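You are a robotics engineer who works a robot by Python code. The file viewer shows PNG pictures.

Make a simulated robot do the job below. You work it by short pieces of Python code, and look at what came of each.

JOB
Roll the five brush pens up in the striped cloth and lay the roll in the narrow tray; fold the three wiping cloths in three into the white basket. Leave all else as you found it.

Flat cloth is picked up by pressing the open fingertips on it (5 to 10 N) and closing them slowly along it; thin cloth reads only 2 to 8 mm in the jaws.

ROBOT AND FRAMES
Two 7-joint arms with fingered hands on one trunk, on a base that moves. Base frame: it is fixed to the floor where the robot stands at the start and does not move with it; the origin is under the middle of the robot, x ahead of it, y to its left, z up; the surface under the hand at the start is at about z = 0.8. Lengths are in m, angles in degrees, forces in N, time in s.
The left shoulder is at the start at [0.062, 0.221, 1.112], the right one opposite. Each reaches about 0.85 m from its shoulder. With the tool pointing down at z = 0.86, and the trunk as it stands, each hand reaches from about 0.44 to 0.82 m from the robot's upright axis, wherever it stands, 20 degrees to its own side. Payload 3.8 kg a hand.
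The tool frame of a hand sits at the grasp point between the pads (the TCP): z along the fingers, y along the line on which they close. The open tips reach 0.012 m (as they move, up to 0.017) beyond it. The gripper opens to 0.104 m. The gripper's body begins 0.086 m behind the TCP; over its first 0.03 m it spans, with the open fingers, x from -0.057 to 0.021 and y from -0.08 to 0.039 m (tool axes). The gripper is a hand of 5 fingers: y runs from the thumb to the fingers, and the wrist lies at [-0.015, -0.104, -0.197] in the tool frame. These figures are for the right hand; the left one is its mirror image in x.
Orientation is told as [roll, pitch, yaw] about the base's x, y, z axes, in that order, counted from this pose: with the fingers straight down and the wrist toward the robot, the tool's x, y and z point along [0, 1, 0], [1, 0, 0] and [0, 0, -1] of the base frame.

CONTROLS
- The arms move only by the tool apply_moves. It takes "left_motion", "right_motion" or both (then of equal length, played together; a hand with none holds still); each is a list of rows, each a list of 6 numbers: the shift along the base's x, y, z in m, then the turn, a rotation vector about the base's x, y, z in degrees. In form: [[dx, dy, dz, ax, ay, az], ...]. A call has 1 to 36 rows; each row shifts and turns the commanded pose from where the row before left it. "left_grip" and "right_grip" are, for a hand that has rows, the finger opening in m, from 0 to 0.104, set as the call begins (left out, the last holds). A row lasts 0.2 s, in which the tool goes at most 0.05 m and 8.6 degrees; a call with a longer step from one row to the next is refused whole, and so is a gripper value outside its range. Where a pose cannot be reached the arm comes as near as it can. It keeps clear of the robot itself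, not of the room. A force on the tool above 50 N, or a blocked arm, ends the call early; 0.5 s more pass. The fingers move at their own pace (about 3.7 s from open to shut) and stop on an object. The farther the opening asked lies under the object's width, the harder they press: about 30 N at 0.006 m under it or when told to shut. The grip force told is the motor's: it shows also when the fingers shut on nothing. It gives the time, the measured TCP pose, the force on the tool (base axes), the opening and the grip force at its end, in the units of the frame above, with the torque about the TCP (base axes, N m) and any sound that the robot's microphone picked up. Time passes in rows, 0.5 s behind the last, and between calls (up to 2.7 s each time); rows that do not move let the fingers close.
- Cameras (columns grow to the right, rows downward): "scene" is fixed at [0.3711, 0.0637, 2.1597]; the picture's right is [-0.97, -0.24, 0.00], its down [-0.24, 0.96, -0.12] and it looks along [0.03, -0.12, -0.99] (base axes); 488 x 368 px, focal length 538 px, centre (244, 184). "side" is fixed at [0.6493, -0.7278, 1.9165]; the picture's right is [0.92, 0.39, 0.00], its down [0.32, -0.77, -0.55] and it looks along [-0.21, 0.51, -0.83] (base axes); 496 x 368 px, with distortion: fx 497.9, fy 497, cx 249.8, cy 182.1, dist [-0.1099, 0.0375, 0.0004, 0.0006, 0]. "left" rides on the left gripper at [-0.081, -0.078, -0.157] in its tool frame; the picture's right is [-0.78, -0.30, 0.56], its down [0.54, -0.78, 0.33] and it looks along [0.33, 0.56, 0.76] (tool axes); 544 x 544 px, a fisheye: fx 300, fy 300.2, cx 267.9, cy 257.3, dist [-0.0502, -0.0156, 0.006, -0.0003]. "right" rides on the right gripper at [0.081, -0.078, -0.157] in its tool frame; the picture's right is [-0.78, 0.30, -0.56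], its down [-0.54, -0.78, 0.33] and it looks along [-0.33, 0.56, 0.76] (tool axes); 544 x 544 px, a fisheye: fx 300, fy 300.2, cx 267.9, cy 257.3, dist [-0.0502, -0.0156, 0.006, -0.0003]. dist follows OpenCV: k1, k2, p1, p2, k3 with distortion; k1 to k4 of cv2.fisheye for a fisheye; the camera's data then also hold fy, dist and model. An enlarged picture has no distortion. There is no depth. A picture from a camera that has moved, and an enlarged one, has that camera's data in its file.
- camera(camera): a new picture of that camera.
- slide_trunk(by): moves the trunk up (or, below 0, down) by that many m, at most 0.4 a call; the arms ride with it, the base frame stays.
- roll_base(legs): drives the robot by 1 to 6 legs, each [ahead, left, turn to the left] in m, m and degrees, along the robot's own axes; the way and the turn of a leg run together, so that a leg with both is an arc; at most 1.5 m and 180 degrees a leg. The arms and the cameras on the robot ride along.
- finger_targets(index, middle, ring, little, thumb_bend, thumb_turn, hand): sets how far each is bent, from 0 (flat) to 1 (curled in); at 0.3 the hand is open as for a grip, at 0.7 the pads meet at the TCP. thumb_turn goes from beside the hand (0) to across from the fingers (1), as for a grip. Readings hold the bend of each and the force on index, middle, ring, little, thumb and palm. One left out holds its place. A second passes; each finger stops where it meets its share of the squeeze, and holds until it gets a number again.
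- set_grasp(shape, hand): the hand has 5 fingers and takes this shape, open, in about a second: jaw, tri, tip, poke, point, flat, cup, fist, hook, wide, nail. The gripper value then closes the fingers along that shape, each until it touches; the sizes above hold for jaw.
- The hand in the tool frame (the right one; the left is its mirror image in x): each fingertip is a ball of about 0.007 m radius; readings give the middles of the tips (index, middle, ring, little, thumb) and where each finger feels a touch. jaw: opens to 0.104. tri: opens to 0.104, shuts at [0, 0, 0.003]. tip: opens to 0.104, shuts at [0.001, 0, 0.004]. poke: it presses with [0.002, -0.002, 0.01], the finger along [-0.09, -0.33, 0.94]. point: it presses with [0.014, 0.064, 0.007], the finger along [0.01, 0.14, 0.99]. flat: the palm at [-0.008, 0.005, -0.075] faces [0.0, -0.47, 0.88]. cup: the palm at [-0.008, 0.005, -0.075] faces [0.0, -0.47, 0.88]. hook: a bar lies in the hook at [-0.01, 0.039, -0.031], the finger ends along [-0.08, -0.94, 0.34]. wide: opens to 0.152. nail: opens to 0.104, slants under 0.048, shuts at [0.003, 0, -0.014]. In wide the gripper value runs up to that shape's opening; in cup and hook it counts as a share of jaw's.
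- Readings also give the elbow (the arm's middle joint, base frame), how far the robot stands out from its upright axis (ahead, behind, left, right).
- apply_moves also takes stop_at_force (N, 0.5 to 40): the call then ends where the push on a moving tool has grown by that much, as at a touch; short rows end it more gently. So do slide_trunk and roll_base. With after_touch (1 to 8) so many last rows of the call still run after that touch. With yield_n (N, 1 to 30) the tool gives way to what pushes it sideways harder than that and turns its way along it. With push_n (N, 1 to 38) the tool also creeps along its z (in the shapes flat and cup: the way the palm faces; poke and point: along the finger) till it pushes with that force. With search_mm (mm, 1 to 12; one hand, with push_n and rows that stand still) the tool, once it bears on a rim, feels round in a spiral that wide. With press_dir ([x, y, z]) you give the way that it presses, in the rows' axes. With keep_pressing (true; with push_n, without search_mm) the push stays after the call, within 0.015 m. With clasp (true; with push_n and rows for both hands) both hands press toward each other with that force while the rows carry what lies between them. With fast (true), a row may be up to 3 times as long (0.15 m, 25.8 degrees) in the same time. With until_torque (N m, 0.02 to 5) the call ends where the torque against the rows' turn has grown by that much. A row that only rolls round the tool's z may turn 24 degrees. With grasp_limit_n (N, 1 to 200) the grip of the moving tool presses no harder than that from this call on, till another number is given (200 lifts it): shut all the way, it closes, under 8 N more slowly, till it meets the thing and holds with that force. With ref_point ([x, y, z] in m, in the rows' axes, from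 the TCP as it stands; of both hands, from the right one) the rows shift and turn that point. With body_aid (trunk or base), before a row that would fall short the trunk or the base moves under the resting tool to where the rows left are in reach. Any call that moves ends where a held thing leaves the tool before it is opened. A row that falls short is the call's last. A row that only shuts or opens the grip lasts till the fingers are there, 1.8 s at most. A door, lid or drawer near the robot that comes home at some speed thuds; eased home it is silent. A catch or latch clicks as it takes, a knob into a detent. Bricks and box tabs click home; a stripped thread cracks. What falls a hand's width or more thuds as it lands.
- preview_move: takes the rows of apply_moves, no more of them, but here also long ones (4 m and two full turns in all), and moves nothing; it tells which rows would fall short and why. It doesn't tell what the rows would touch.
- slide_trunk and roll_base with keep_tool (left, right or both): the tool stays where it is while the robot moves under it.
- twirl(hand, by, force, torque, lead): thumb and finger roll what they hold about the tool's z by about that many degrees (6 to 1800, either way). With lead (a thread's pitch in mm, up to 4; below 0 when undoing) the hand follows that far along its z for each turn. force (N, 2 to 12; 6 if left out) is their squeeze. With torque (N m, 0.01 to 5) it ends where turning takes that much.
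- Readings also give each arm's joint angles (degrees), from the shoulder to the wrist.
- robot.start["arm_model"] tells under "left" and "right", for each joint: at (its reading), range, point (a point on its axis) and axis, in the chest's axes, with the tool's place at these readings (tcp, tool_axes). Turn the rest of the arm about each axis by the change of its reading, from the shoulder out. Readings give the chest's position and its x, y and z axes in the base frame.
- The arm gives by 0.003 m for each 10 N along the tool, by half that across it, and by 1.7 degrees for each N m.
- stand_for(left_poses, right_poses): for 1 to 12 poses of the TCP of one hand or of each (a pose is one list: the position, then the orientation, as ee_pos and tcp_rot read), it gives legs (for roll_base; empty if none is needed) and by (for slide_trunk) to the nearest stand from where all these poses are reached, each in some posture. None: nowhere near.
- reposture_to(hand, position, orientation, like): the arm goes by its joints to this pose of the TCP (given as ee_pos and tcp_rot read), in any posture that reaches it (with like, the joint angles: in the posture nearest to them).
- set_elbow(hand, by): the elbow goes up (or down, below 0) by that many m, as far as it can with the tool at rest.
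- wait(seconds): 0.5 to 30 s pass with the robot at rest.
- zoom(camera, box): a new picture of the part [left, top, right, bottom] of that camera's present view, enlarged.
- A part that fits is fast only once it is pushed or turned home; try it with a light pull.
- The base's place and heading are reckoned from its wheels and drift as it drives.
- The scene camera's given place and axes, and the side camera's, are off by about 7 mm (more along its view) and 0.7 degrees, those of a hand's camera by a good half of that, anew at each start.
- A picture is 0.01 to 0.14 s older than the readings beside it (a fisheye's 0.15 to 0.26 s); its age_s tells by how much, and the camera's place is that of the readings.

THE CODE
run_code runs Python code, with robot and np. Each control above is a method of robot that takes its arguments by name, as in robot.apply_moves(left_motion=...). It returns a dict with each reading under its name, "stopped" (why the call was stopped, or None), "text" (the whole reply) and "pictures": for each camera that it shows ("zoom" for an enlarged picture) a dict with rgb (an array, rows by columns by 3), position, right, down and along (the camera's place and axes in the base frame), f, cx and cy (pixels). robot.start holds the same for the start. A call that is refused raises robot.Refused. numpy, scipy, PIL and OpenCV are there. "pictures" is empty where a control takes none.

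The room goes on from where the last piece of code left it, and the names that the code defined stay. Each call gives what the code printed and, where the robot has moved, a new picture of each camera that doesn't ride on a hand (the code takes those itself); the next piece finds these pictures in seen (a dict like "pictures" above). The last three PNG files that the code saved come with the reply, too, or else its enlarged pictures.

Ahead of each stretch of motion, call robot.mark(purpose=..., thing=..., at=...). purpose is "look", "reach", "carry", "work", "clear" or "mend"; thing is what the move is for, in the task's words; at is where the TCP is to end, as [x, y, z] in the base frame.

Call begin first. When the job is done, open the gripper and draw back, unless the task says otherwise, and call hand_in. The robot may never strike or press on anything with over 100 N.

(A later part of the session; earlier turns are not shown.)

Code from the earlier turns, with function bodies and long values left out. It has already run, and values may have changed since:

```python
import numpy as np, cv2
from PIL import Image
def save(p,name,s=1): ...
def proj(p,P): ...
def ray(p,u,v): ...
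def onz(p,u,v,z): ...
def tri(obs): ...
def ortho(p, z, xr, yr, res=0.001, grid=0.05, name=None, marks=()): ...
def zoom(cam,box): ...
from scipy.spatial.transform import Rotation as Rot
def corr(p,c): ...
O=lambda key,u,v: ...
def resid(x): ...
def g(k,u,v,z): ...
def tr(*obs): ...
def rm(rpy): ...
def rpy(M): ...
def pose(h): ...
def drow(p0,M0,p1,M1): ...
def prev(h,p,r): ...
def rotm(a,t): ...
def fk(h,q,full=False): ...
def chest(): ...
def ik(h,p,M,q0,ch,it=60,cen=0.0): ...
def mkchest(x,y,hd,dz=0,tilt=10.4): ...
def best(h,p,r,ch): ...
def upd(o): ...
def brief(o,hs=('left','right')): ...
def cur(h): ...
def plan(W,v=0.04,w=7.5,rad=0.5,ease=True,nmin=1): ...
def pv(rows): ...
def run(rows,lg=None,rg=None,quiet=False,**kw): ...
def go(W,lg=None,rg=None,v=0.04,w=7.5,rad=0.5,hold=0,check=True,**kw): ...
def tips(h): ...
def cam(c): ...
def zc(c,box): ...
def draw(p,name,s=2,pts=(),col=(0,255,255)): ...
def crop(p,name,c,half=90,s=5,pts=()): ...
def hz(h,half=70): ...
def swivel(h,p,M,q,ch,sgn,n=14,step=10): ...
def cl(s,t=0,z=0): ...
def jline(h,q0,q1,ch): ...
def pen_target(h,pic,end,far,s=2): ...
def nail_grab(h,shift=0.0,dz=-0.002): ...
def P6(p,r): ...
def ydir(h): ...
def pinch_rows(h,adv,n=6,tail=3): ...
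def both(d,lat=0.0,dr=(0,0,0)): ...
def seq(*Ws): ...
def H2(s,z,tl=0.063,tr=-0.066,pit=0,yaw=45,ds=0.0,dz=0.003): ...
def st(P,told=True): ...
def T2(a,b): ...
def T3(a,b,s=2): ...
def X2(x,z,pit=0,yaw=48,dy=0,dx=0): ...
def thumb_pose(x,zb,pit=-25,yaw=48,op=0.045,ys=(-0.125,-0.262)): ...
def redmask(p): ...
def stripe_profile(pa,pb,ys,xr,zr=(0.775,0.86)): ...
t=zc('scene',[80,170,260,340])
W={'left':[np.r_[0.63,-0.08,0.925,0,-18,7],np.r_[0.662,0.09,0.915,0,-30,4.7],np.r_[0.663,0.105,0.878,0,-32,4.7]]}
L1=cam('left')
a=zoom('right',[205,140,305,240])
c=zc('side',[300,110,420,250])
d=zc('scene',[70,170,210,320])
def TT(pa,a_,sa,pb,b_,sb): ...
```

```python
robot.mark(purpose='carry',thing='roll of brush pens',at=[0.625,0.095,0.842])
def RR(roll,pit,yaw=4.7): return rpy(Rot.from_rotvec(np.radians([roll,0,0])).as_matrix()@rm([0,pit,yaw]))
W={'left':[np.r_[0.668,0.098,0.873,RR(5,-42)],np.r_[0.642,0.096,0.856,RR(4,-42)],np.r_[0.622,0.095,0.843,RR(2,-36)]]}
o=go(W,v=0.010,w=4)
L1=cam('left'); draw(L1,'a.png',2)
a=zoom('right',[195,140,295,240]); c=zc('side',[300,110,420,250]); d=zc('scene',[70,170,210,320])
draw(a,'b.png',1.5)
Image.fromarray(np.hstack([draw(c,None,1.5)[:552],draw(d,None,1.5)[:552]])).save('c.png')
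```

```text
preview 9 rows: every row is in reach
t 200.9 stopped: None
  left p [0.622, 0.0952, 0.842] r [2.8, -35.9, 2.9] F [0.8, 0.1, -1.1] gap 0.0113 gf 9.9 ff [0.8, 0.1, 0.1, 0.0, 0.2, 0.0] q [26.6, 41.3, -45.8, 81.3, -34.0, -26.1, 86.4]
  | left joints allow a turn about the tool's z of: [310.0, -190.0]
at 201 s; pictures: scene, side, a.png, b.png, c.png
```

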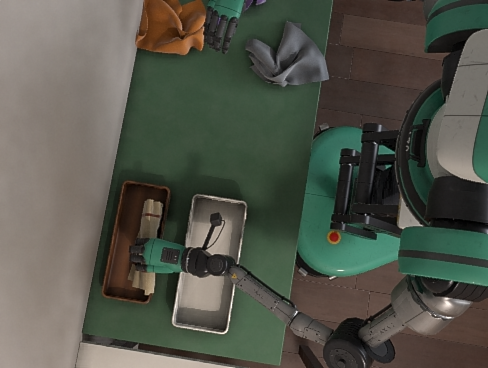

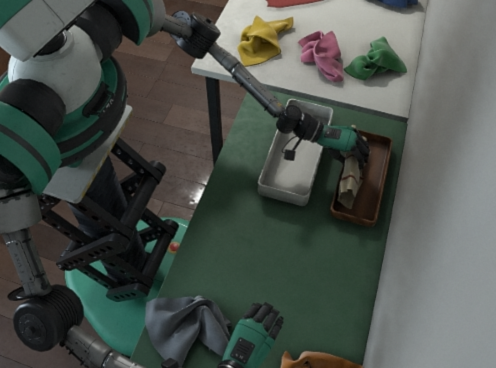

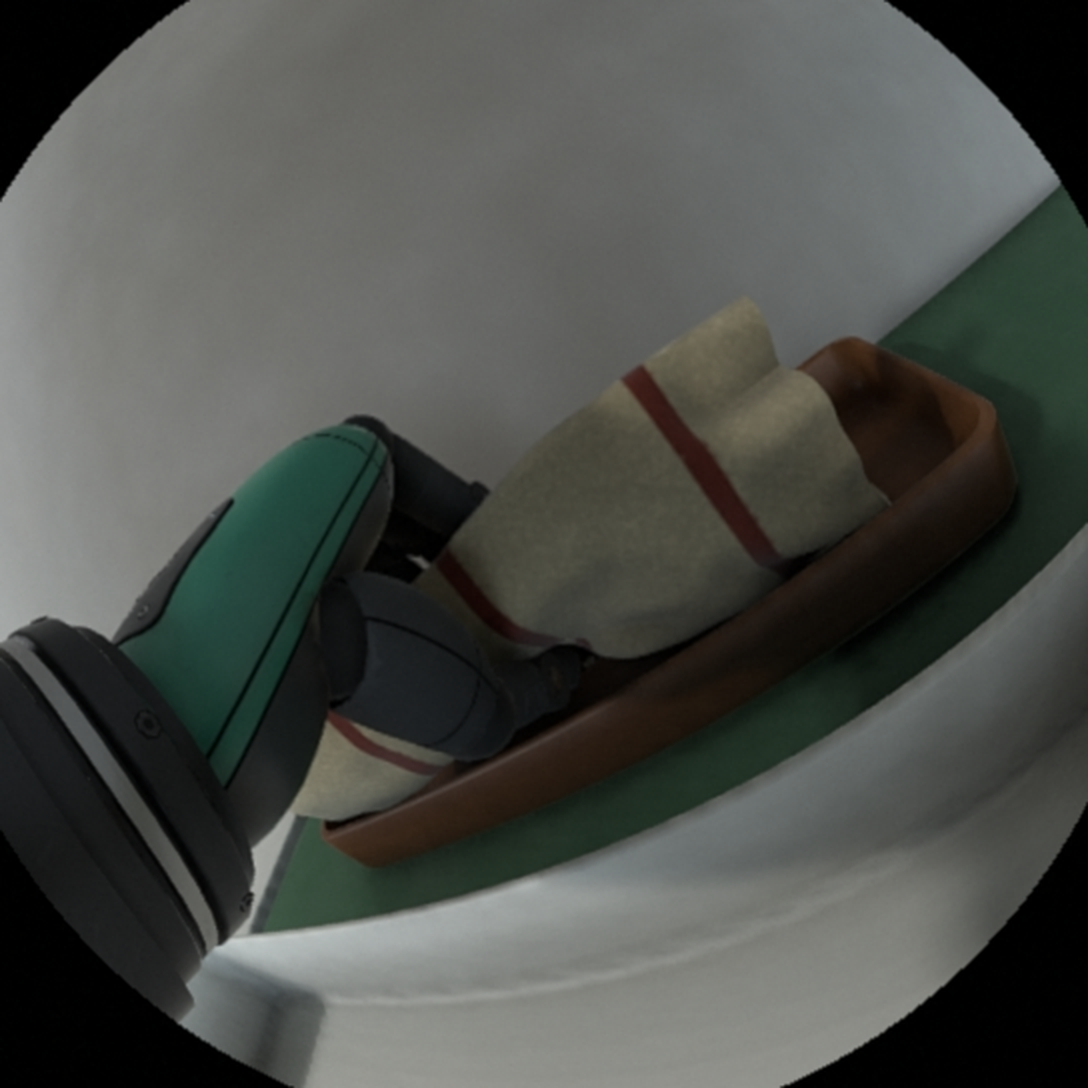

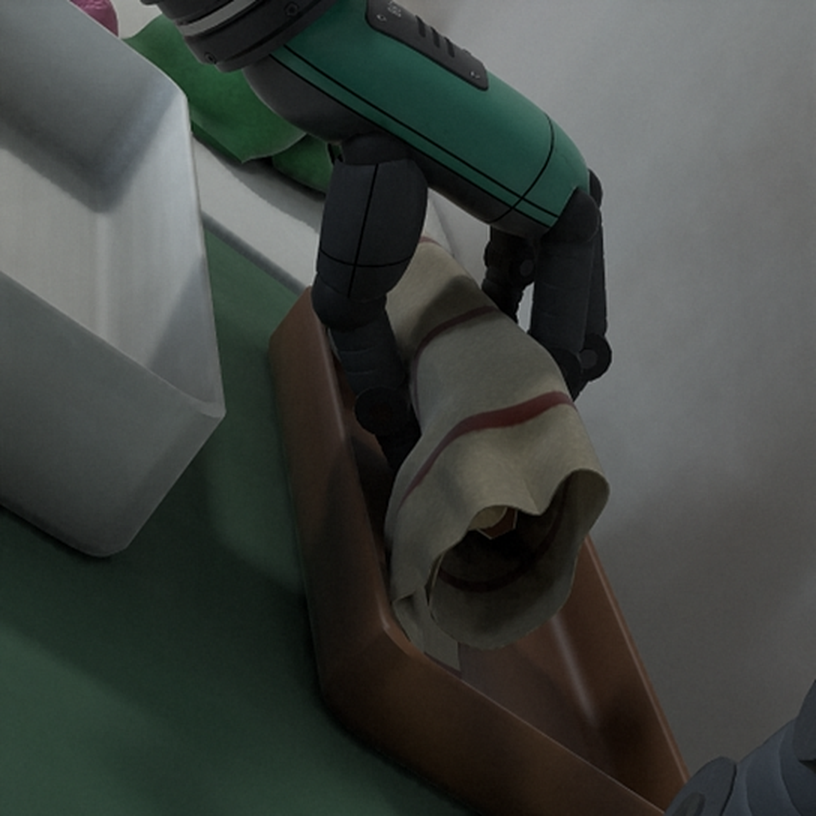

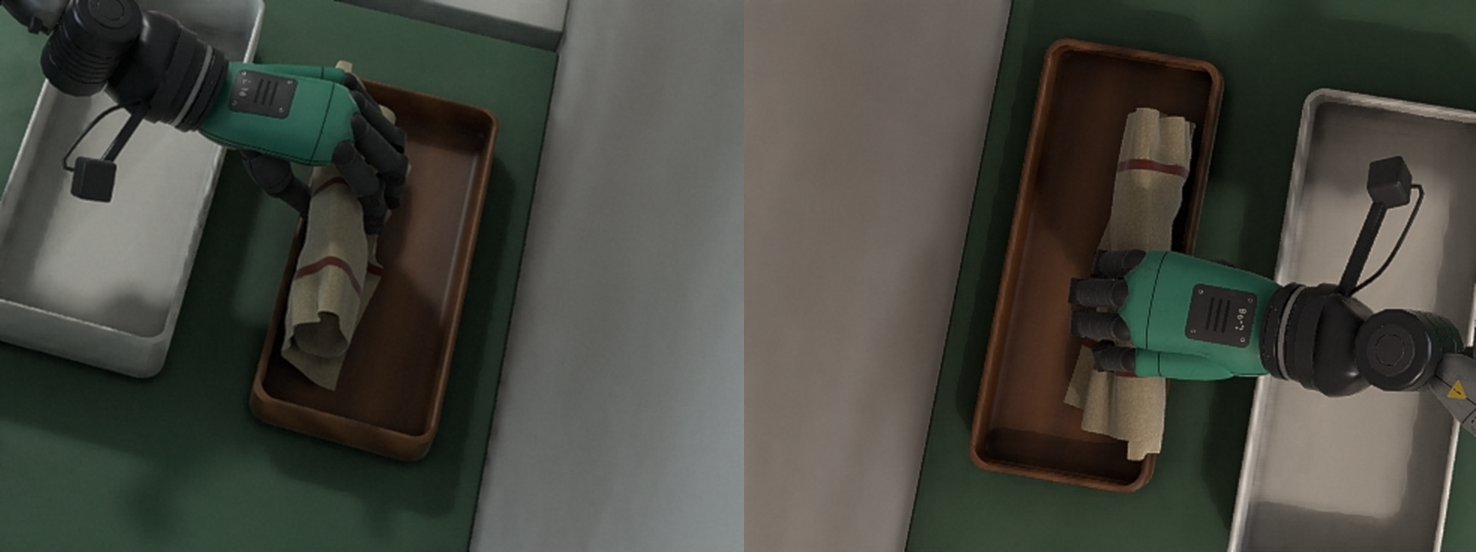

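```python
robot.mark(purpose='carry',thing='roll of brush pens',at=[0.636,0.093,0.823])
o=go({'left':[np.r_[0.635,0.093,0.834,0,-4,2.5]]},v=0.008,w=6)
o=go({'left':[np.r_[0.636,0.093,0.819,0,-2,2.5]]},v=0.004,stop_at_force=2)
L1=cam('left'); draw(L1,'a.png',2)
a=zoom('right',[195,140,295,240]); c=zc('side',[300,110,420,250]); d=zc('scene',[70,170,210,320])
draw(a,'b.png',1.5)
Image.fromarray(np.hstack([draw(c,None,1.5)[:552],draw(d,None,1.5)[:552]])).save('c.png')
```

```text
preview 7 rows: every row is in reach
t 202.7 stopped: None
  left p [0.6351, 0.0932, 0.8339] r [-0.1, -4.1, 2.7] F [0.5, -0.2, -1.0] gap 0.0105 gf 9.8 ff [0.6, 0.1, 0.0, 0.0, 0.6, 0.0] q [58.7, 41.0, -73.2, 67.2, 44.2, -38.3, 37.8]
  | left joints allow a turn about the tool's z of: [10.0, -80.0]
preview 5 rows: every row is in reach
t 204.8 stopped: None
  left p [0.6353, 0.0934, 0.819] r [0.0, -2.0, 2.6] F [0.5, -0.1, -0.9] gap 0.0105 gf 10.2 ff [0.6, 0.0, 0.0, 0.1, 0.6, 0.1] q [59.8, 38.7, -75.5, 62.6, 48.0, -37.5, 35.0]
  | left joints allow a turn about the tool's z of: [10.0, -80.0]
at 205 s; pictures: scene, side, a.png, b.png, c.png
```

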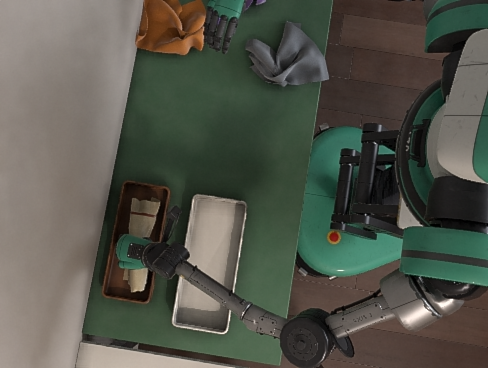

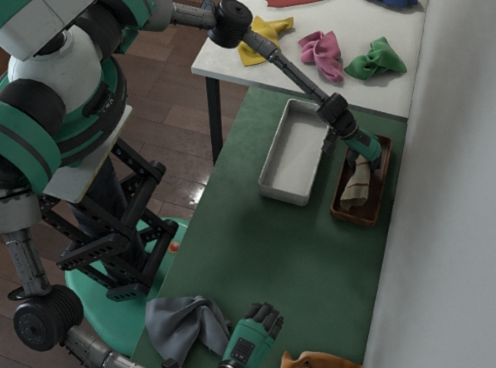

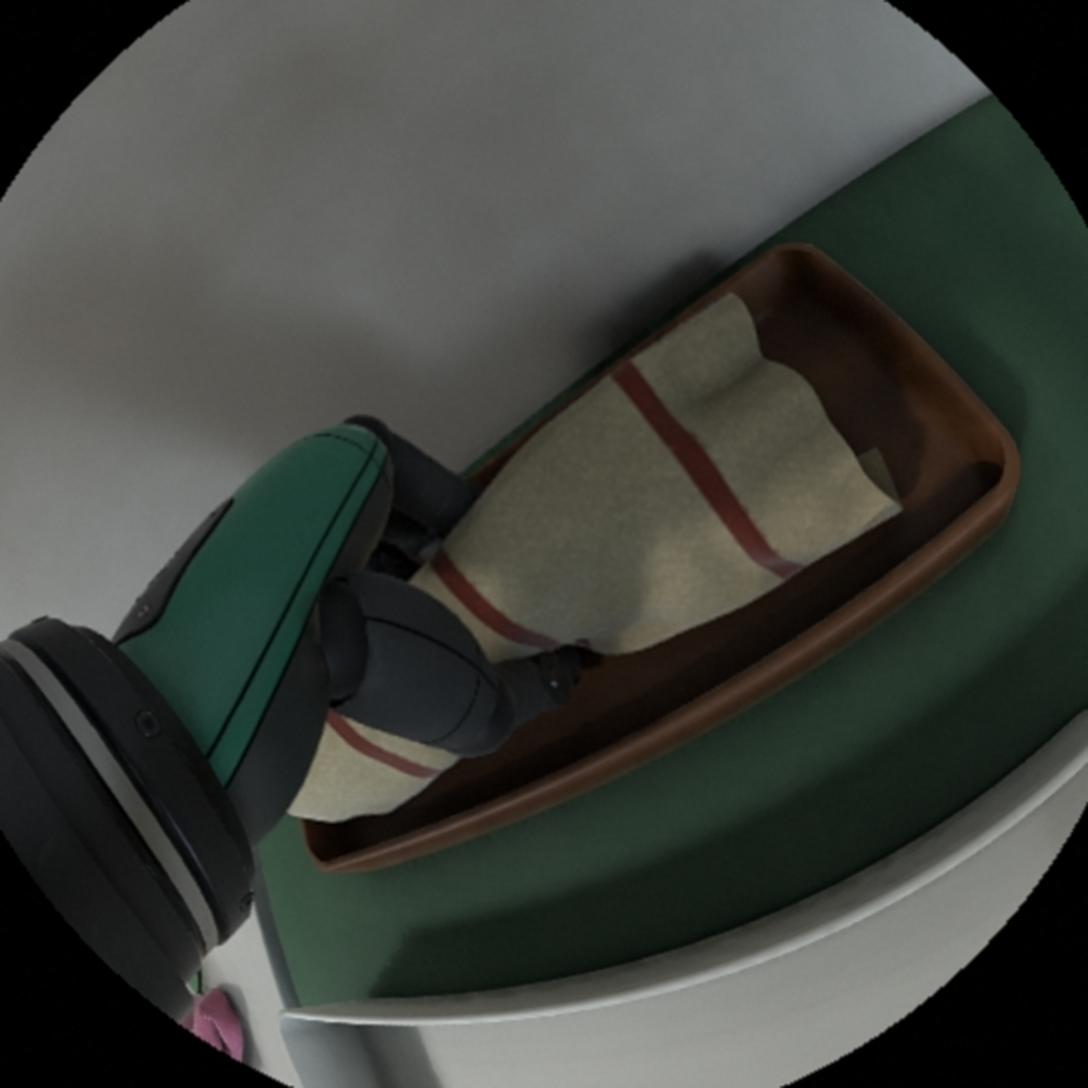

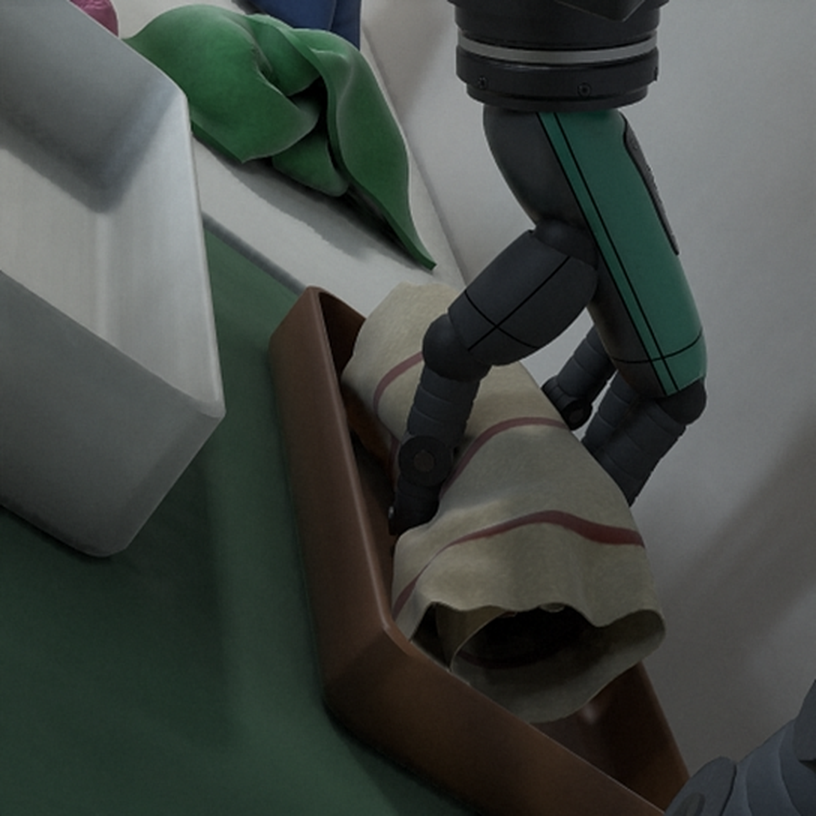

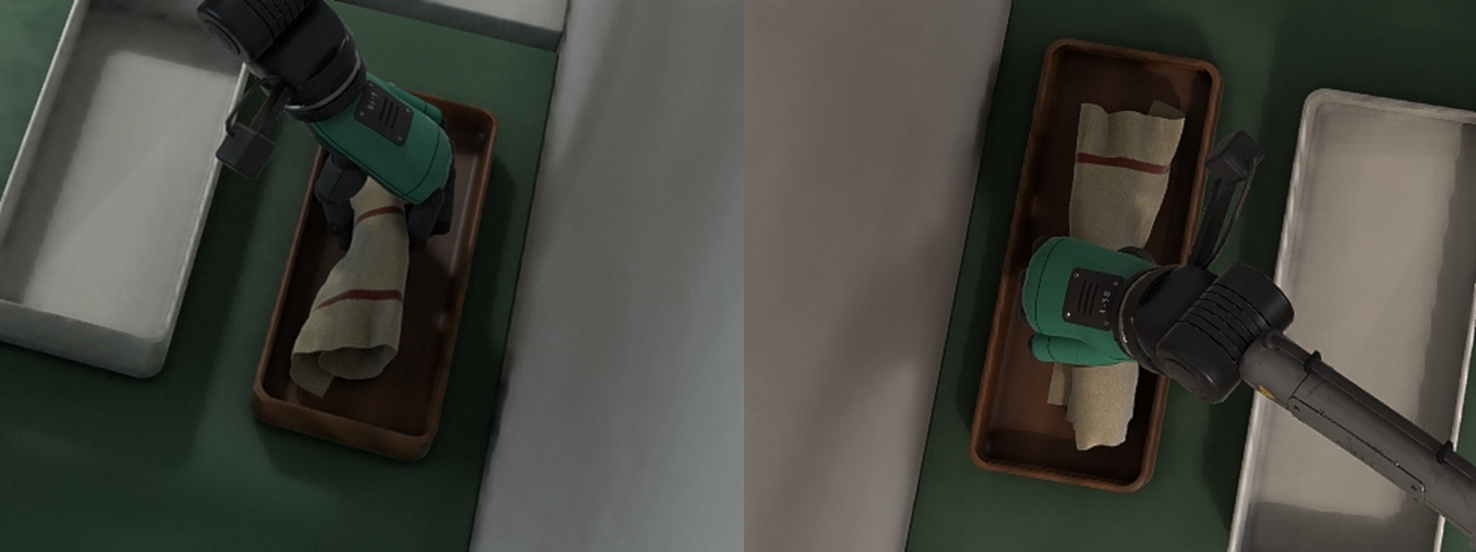

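```python
robot.mark(purpose='carry',thing='roll of brush pens',at=[0.630,0.093,0.815])
o=go({'left':[np.r_[0.630,0.093,0.8135,0,-3,3]]},v=0.003,stop_at_force=2)
robot.mark(purpose='clear',thing='roll of brush pens',at=[0.62,0.09,0.90])
o=run({'left':[[0.001,0,0.0005,0,0,0]]*3+[[0]*6]*4},lg=0.05)
a=zoom('right',[195,140,295,240]); c=zc('side',[300,110,420,250]); d=zc('scene',[70,170,210,320])
draw(a,'b.png',1.5)
Image.fromarray(np.hstack([draw(c,None,1.5)[:552],draw(d,None,1.5)[:552]])).save('c.png'); L1=cam('left'); draw(L1,'a.png',2)
print(tips('left'))
```

```text
preview 4 rows: every row is in reach
t 206.2 stopped: stopped in row 4 (left hand): the force on the tool changed by as much as was asked; the commanded pose now lies on the row's line, as far along as the tool got
  left p [0.632, 0.0933, 0.8167] r [0.0, -2.8, 2.6] F [0.5, -0.1, 0.8] gap 0.0105 gf 9.8 ff [0.6, 0.0, 0.1, 0.0, 2.5, 0.0] q [58.9, 39.5, -75.3, 64.1, 45.9, -36.9, 36.9]
  | left joints allow a turn about the tool's z of: [10.0, -80.0] / stopped in row 4 (left hand): the force on the tool changed by as much as was asked; the commanded pose now lies on the row's line, as far along as the tool got
t 208.0 stopped: None
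  left p [0.6349, 0.0931, 0.8182] r [0.1, -2.7, 2.6] F [-0.3, -0.3, 1.1] gap 0.0515 gf 0.1 ff [0.0, 0.0, 0.0, 0.1, 1.5, 0.0] q [59.3, 38.9, -75.3, 63.2, 46.5, -37.0, 36.1]
  | left joints allow a turn about the tool's z of: [10.0, -80.0]
[[0.6675 0.0894 0.8146]
 [0.6665 0.1053 0.816 ]
 [0.666  0.1228 0.8187]
 [0.6659 0.1369 0.8322]
 [0.5989 0.0914 0.8143]]
at 208 s; pictures: scene, side, b.png, c.png, a.png
```

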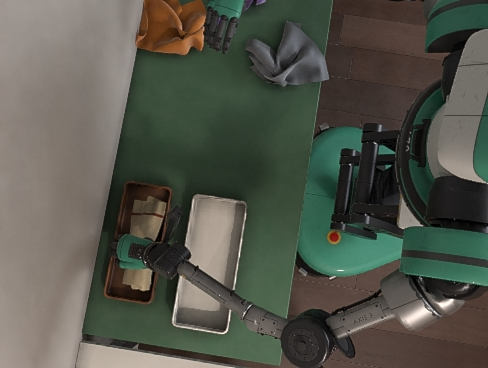

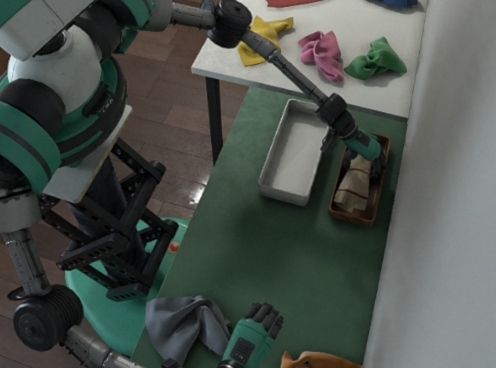

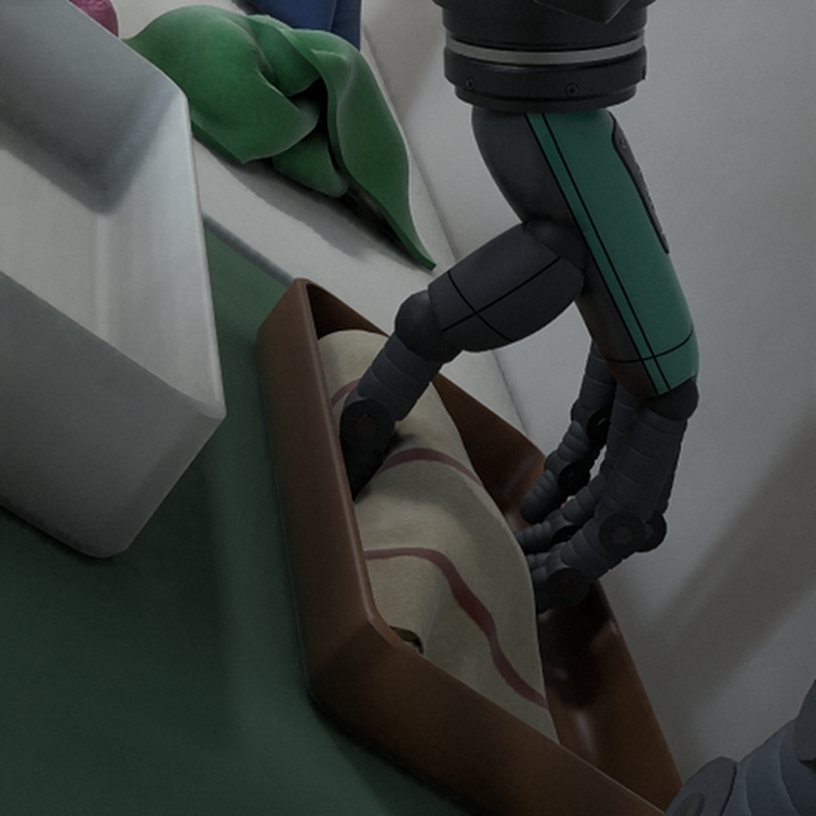

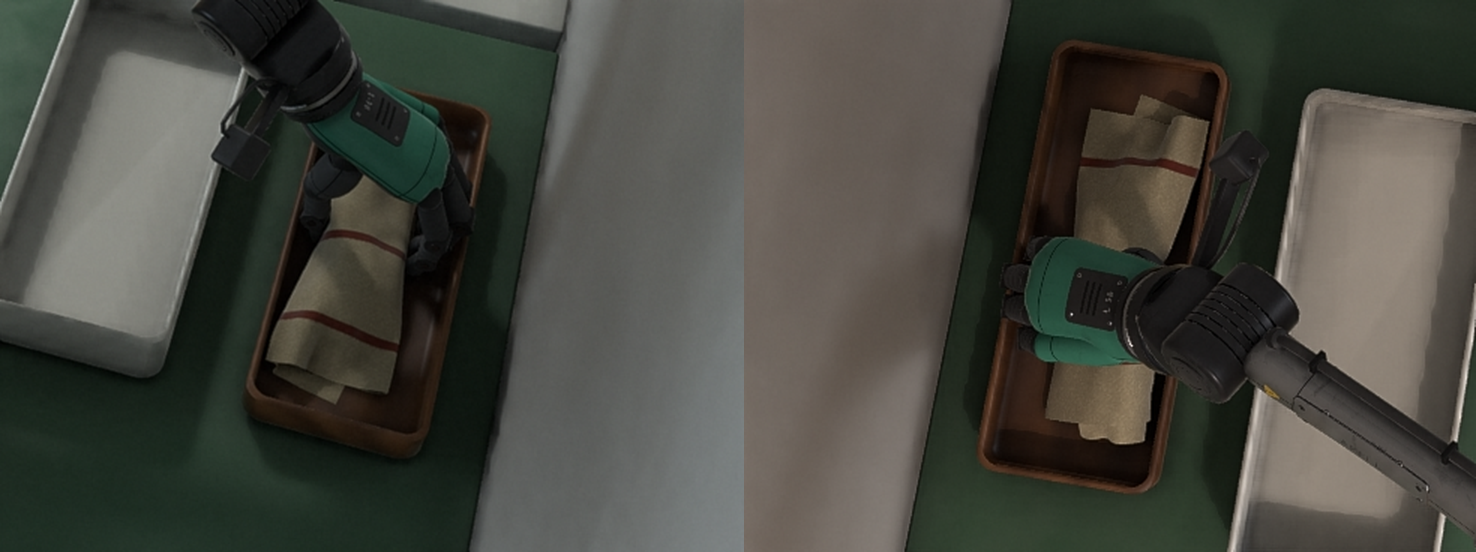

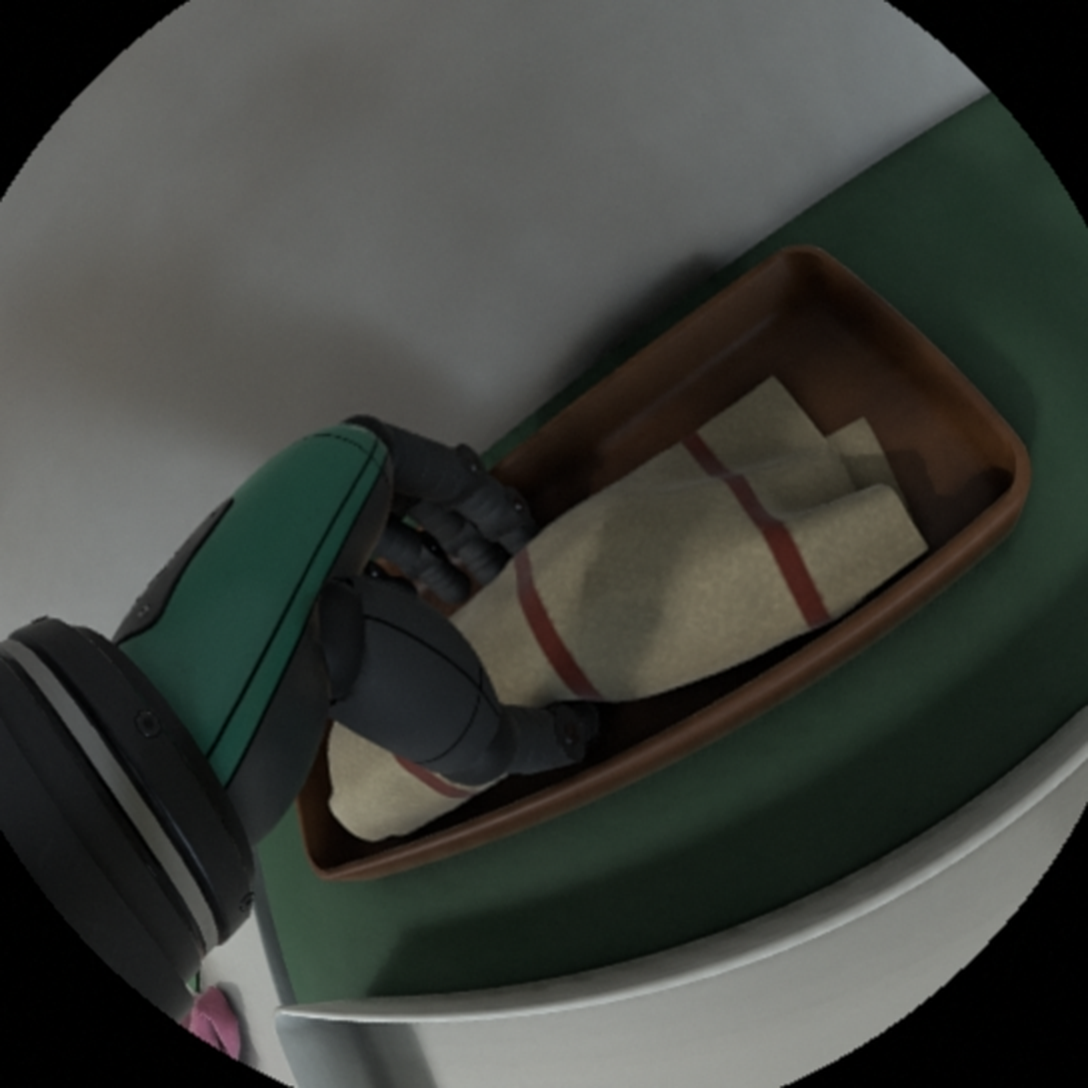

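```python
robot.mark(purpose='clear',thing='roll of brush pens',at=[0.55,0.0,0.93])
o=run({'left':[[0.002,0,0.002,0,0,0],[0.002,0,0.004,0,0,0],[0.001,0,0.006,0,0,0],[0,0,0.008,0,0,0],[0,0,0.012,0,0,0],[-0.002,0,0.016,0,0,0],[-0.008,-0.005,0.02,0,-1,0],[-0.02,-0.015,0.02,0,-2,0],[-0.03,-0.03,0.015,0,-2,0],[-0.02,-0.025,0.005,0,-1,0],[-0.008,-0.01,0,0,0,0]]},lg=0.068)
a=zoom('right',[195,140,295,240]); c=zc('side',[310,120,410,240]); d=zc('scene',[80,170,200,320])
draw(a,'b.png',1.5)
Image.fromarray(np.hstack([draw(c,None,2)[:736],draw(d,None,2)[:736]])).save('c.png'); L1=cam('left'); draw(L1,'a.png',2)
```

```text
t 211.1 stopped: None
  left p [0.5525, 0.008, 0.9259] r [-0.1, -9.0, 2.7] F [0.6, 0.2, -0.4] gap 0.0686 gf 0.1 ff [0.0, 0.1, 0.0, 0.0, 0.1, 0.1] q [57.6, 53.7, -72.1, 106.7, 27.9, -57.7, 62.1]
  | left joints allow a turn about the tool's z of: [190.0, -140.0]
at 211 s; pictures: scene, side, b.png, c.png, a.png
```

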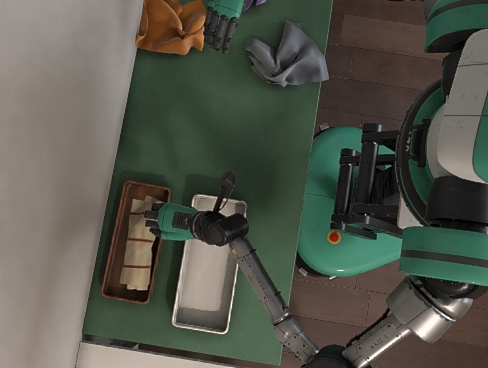

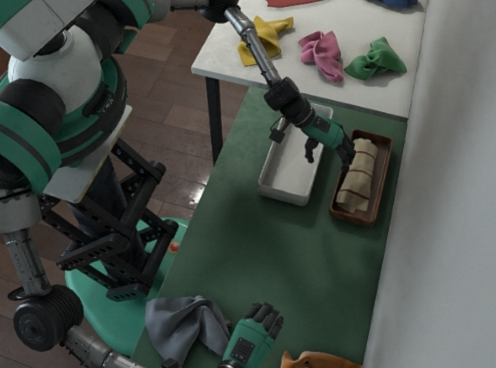

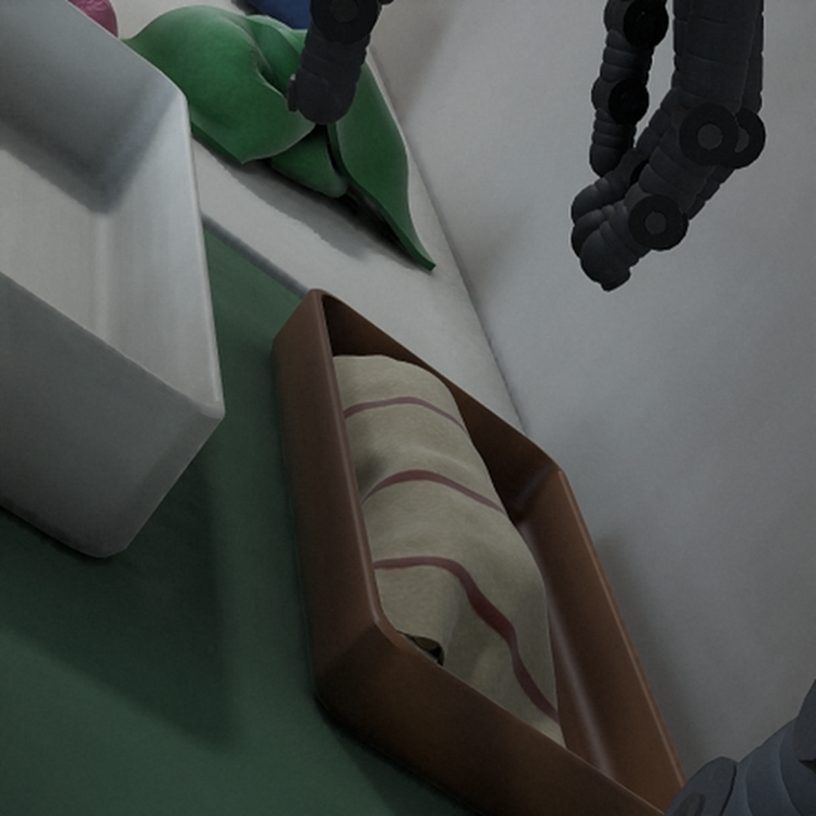

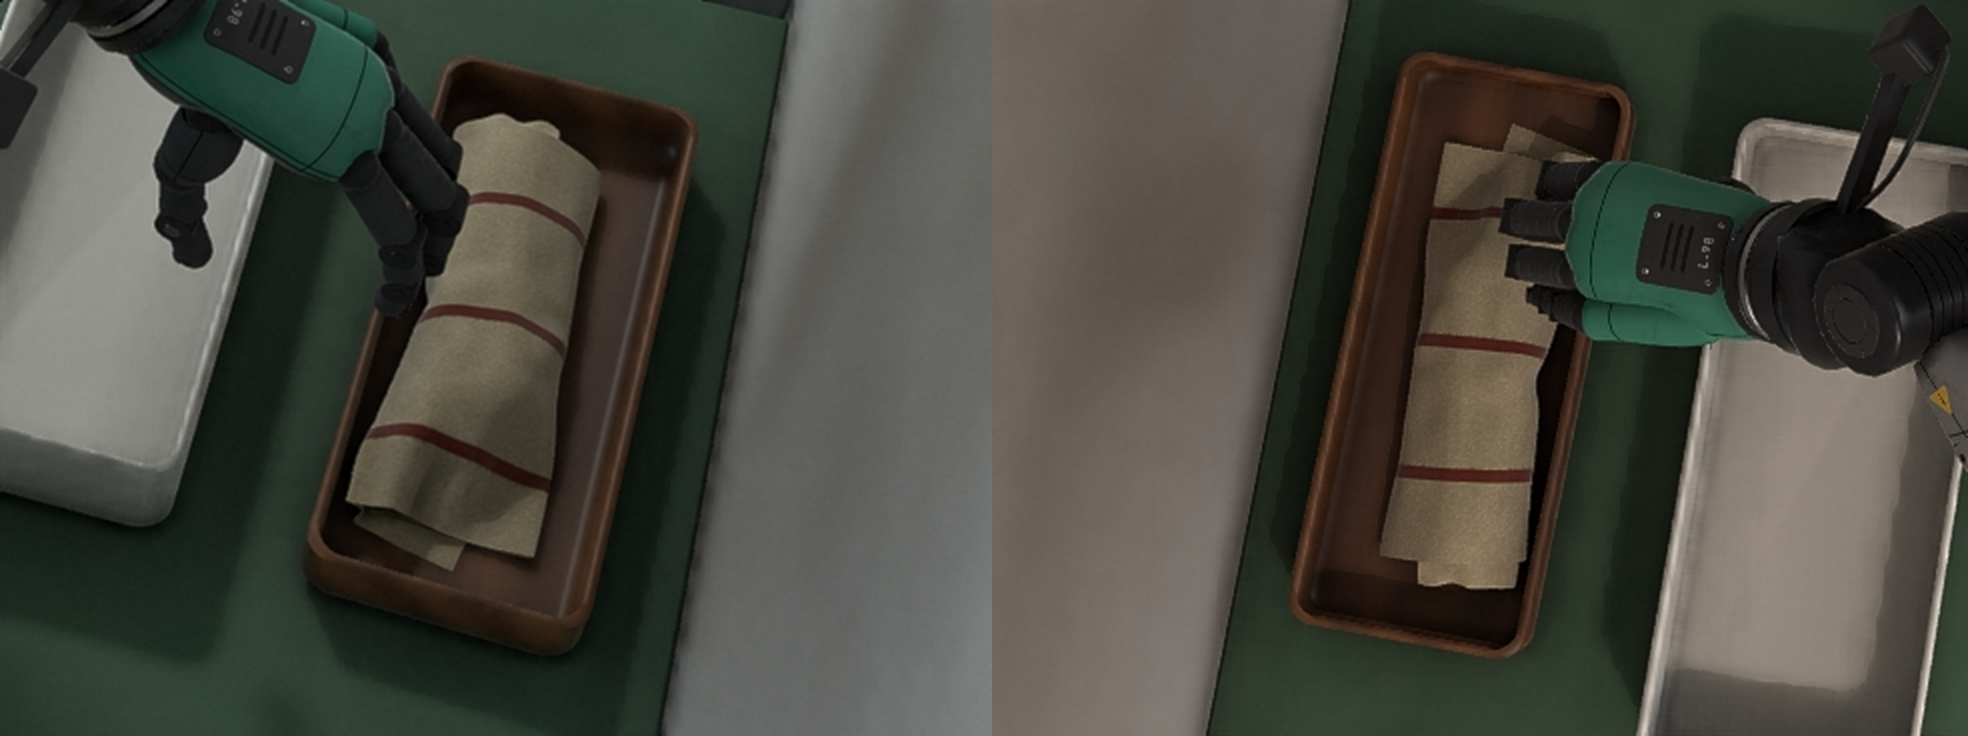

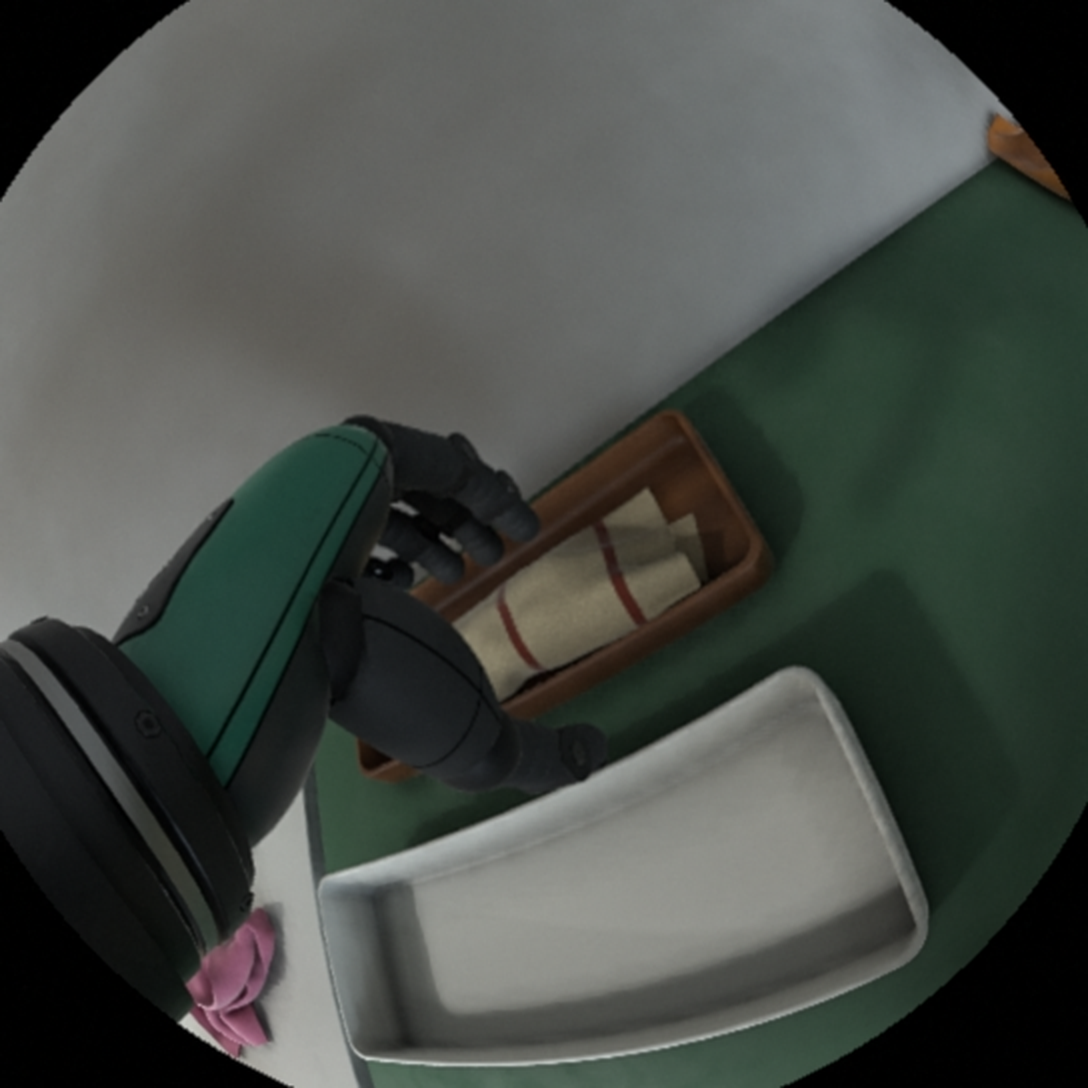

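```python
R1=cam('right'); draw(R1,'a.png',2)
g1=zc('scene',[235,10,340,95]); g2=zc('side',[135,285,245,368])
Image.fromarray(np.hstack([draw(g1,None,2)[:736],draw(g2,None,2)[:736]])).save('b.png')
S=zc('scene',[120,0,345,170]); ortho(S,0.805,(0.22,0.80),(-0.70,-0.05),res=0.0006,name='c.png')
print(cur('left'),cur('right'))
```

```text
[ 0.5525  0.008   0.9259 -0.1    -9.      2.7   ] [  0.5401  -0.4297   0.9099   0.1    -32.9     85.2   ]
at 211 s; pictures: a.png, b.png, c.png
```

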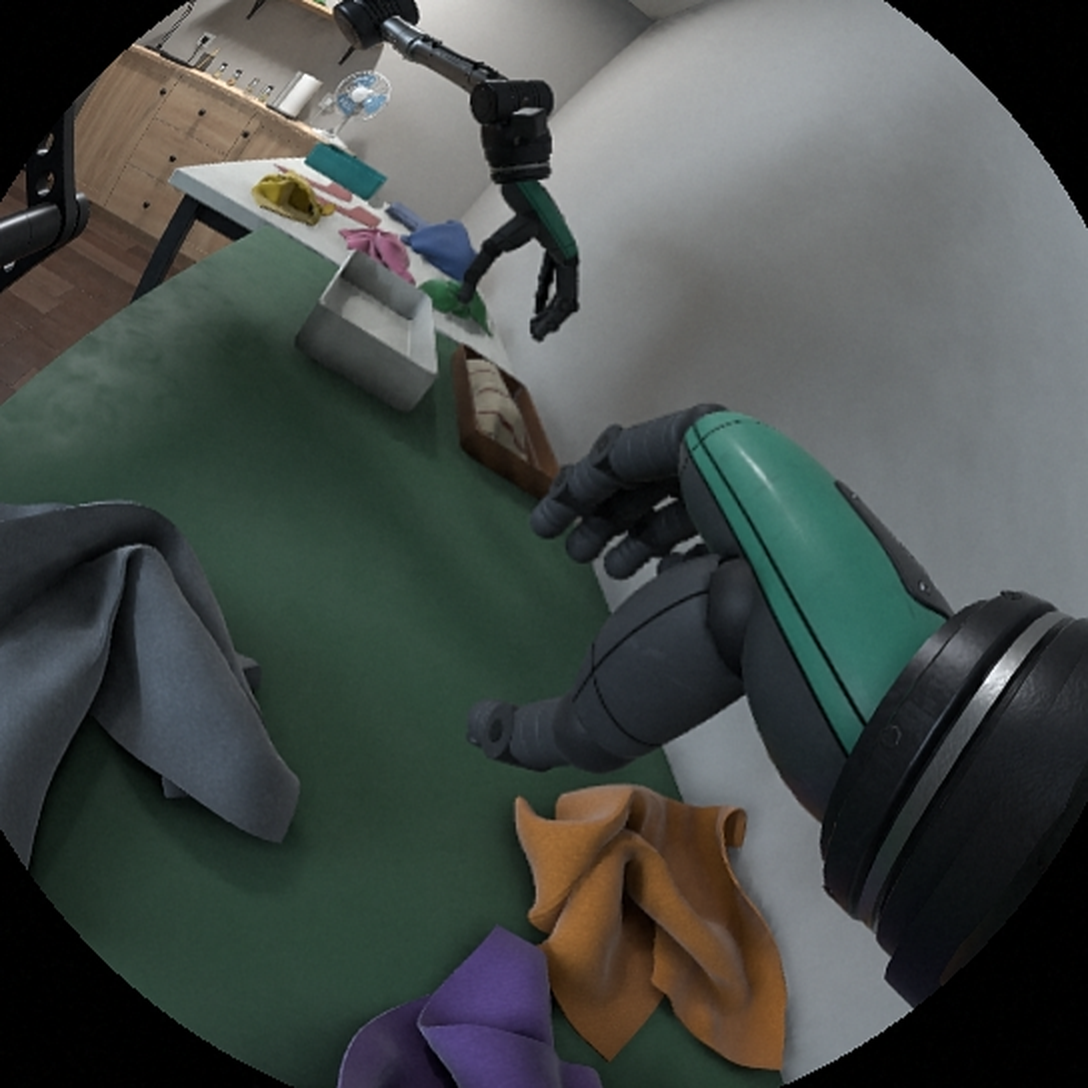

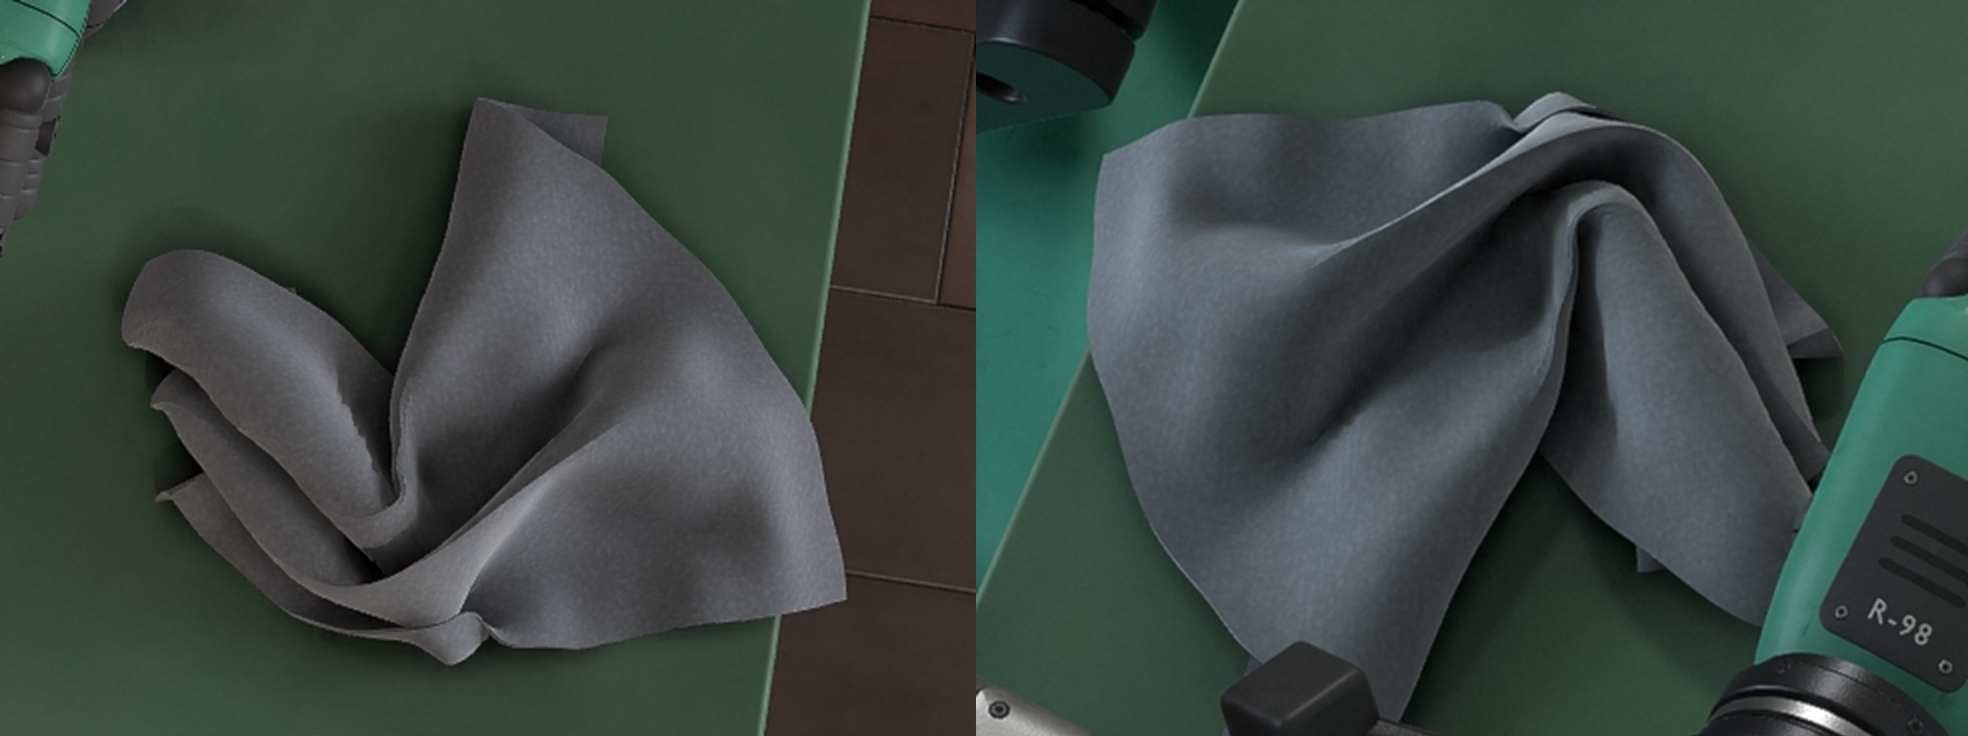

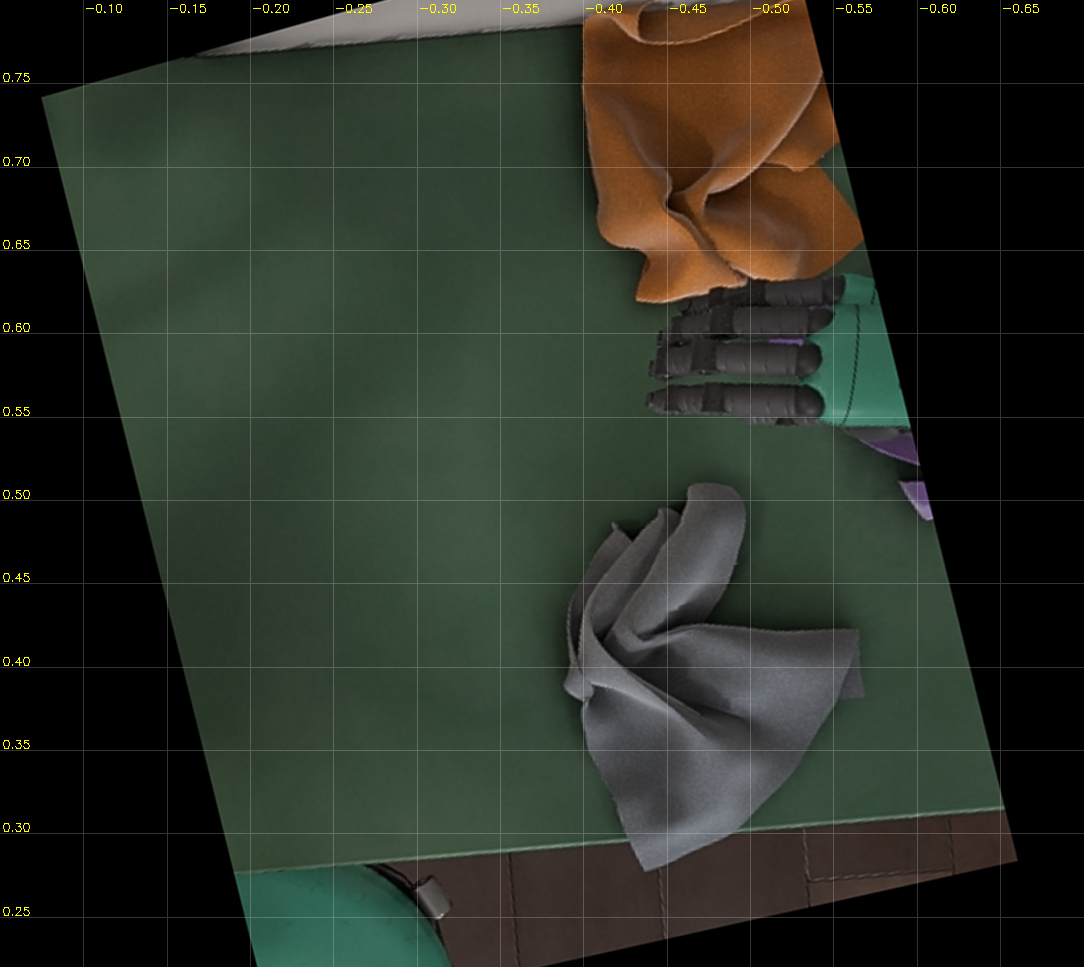

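```python
RA=cam('right'); zo=zoom('right',[240,370,410,544]); zg=zoom('right',[0,230,200,430]); zp=zoom('right',[150,440,320,544])
draw(zo,'a.png',1.5); draw(zg,'b.png',1.5)
zl=cam('left')
u=proj(zl,[0.42,-0.45,0.82]); print(u)
zl2=zoom('left',[int(min(u[0]-60,424)),int(u[1]-60),int(min(u[0]+60,544)),int(u[1]+60)]); draw(zl2,'c.png',1.5)
```

```text
[668.1805 214.6739]
at 211 s; pictures: a.png, b.png, c.png
```

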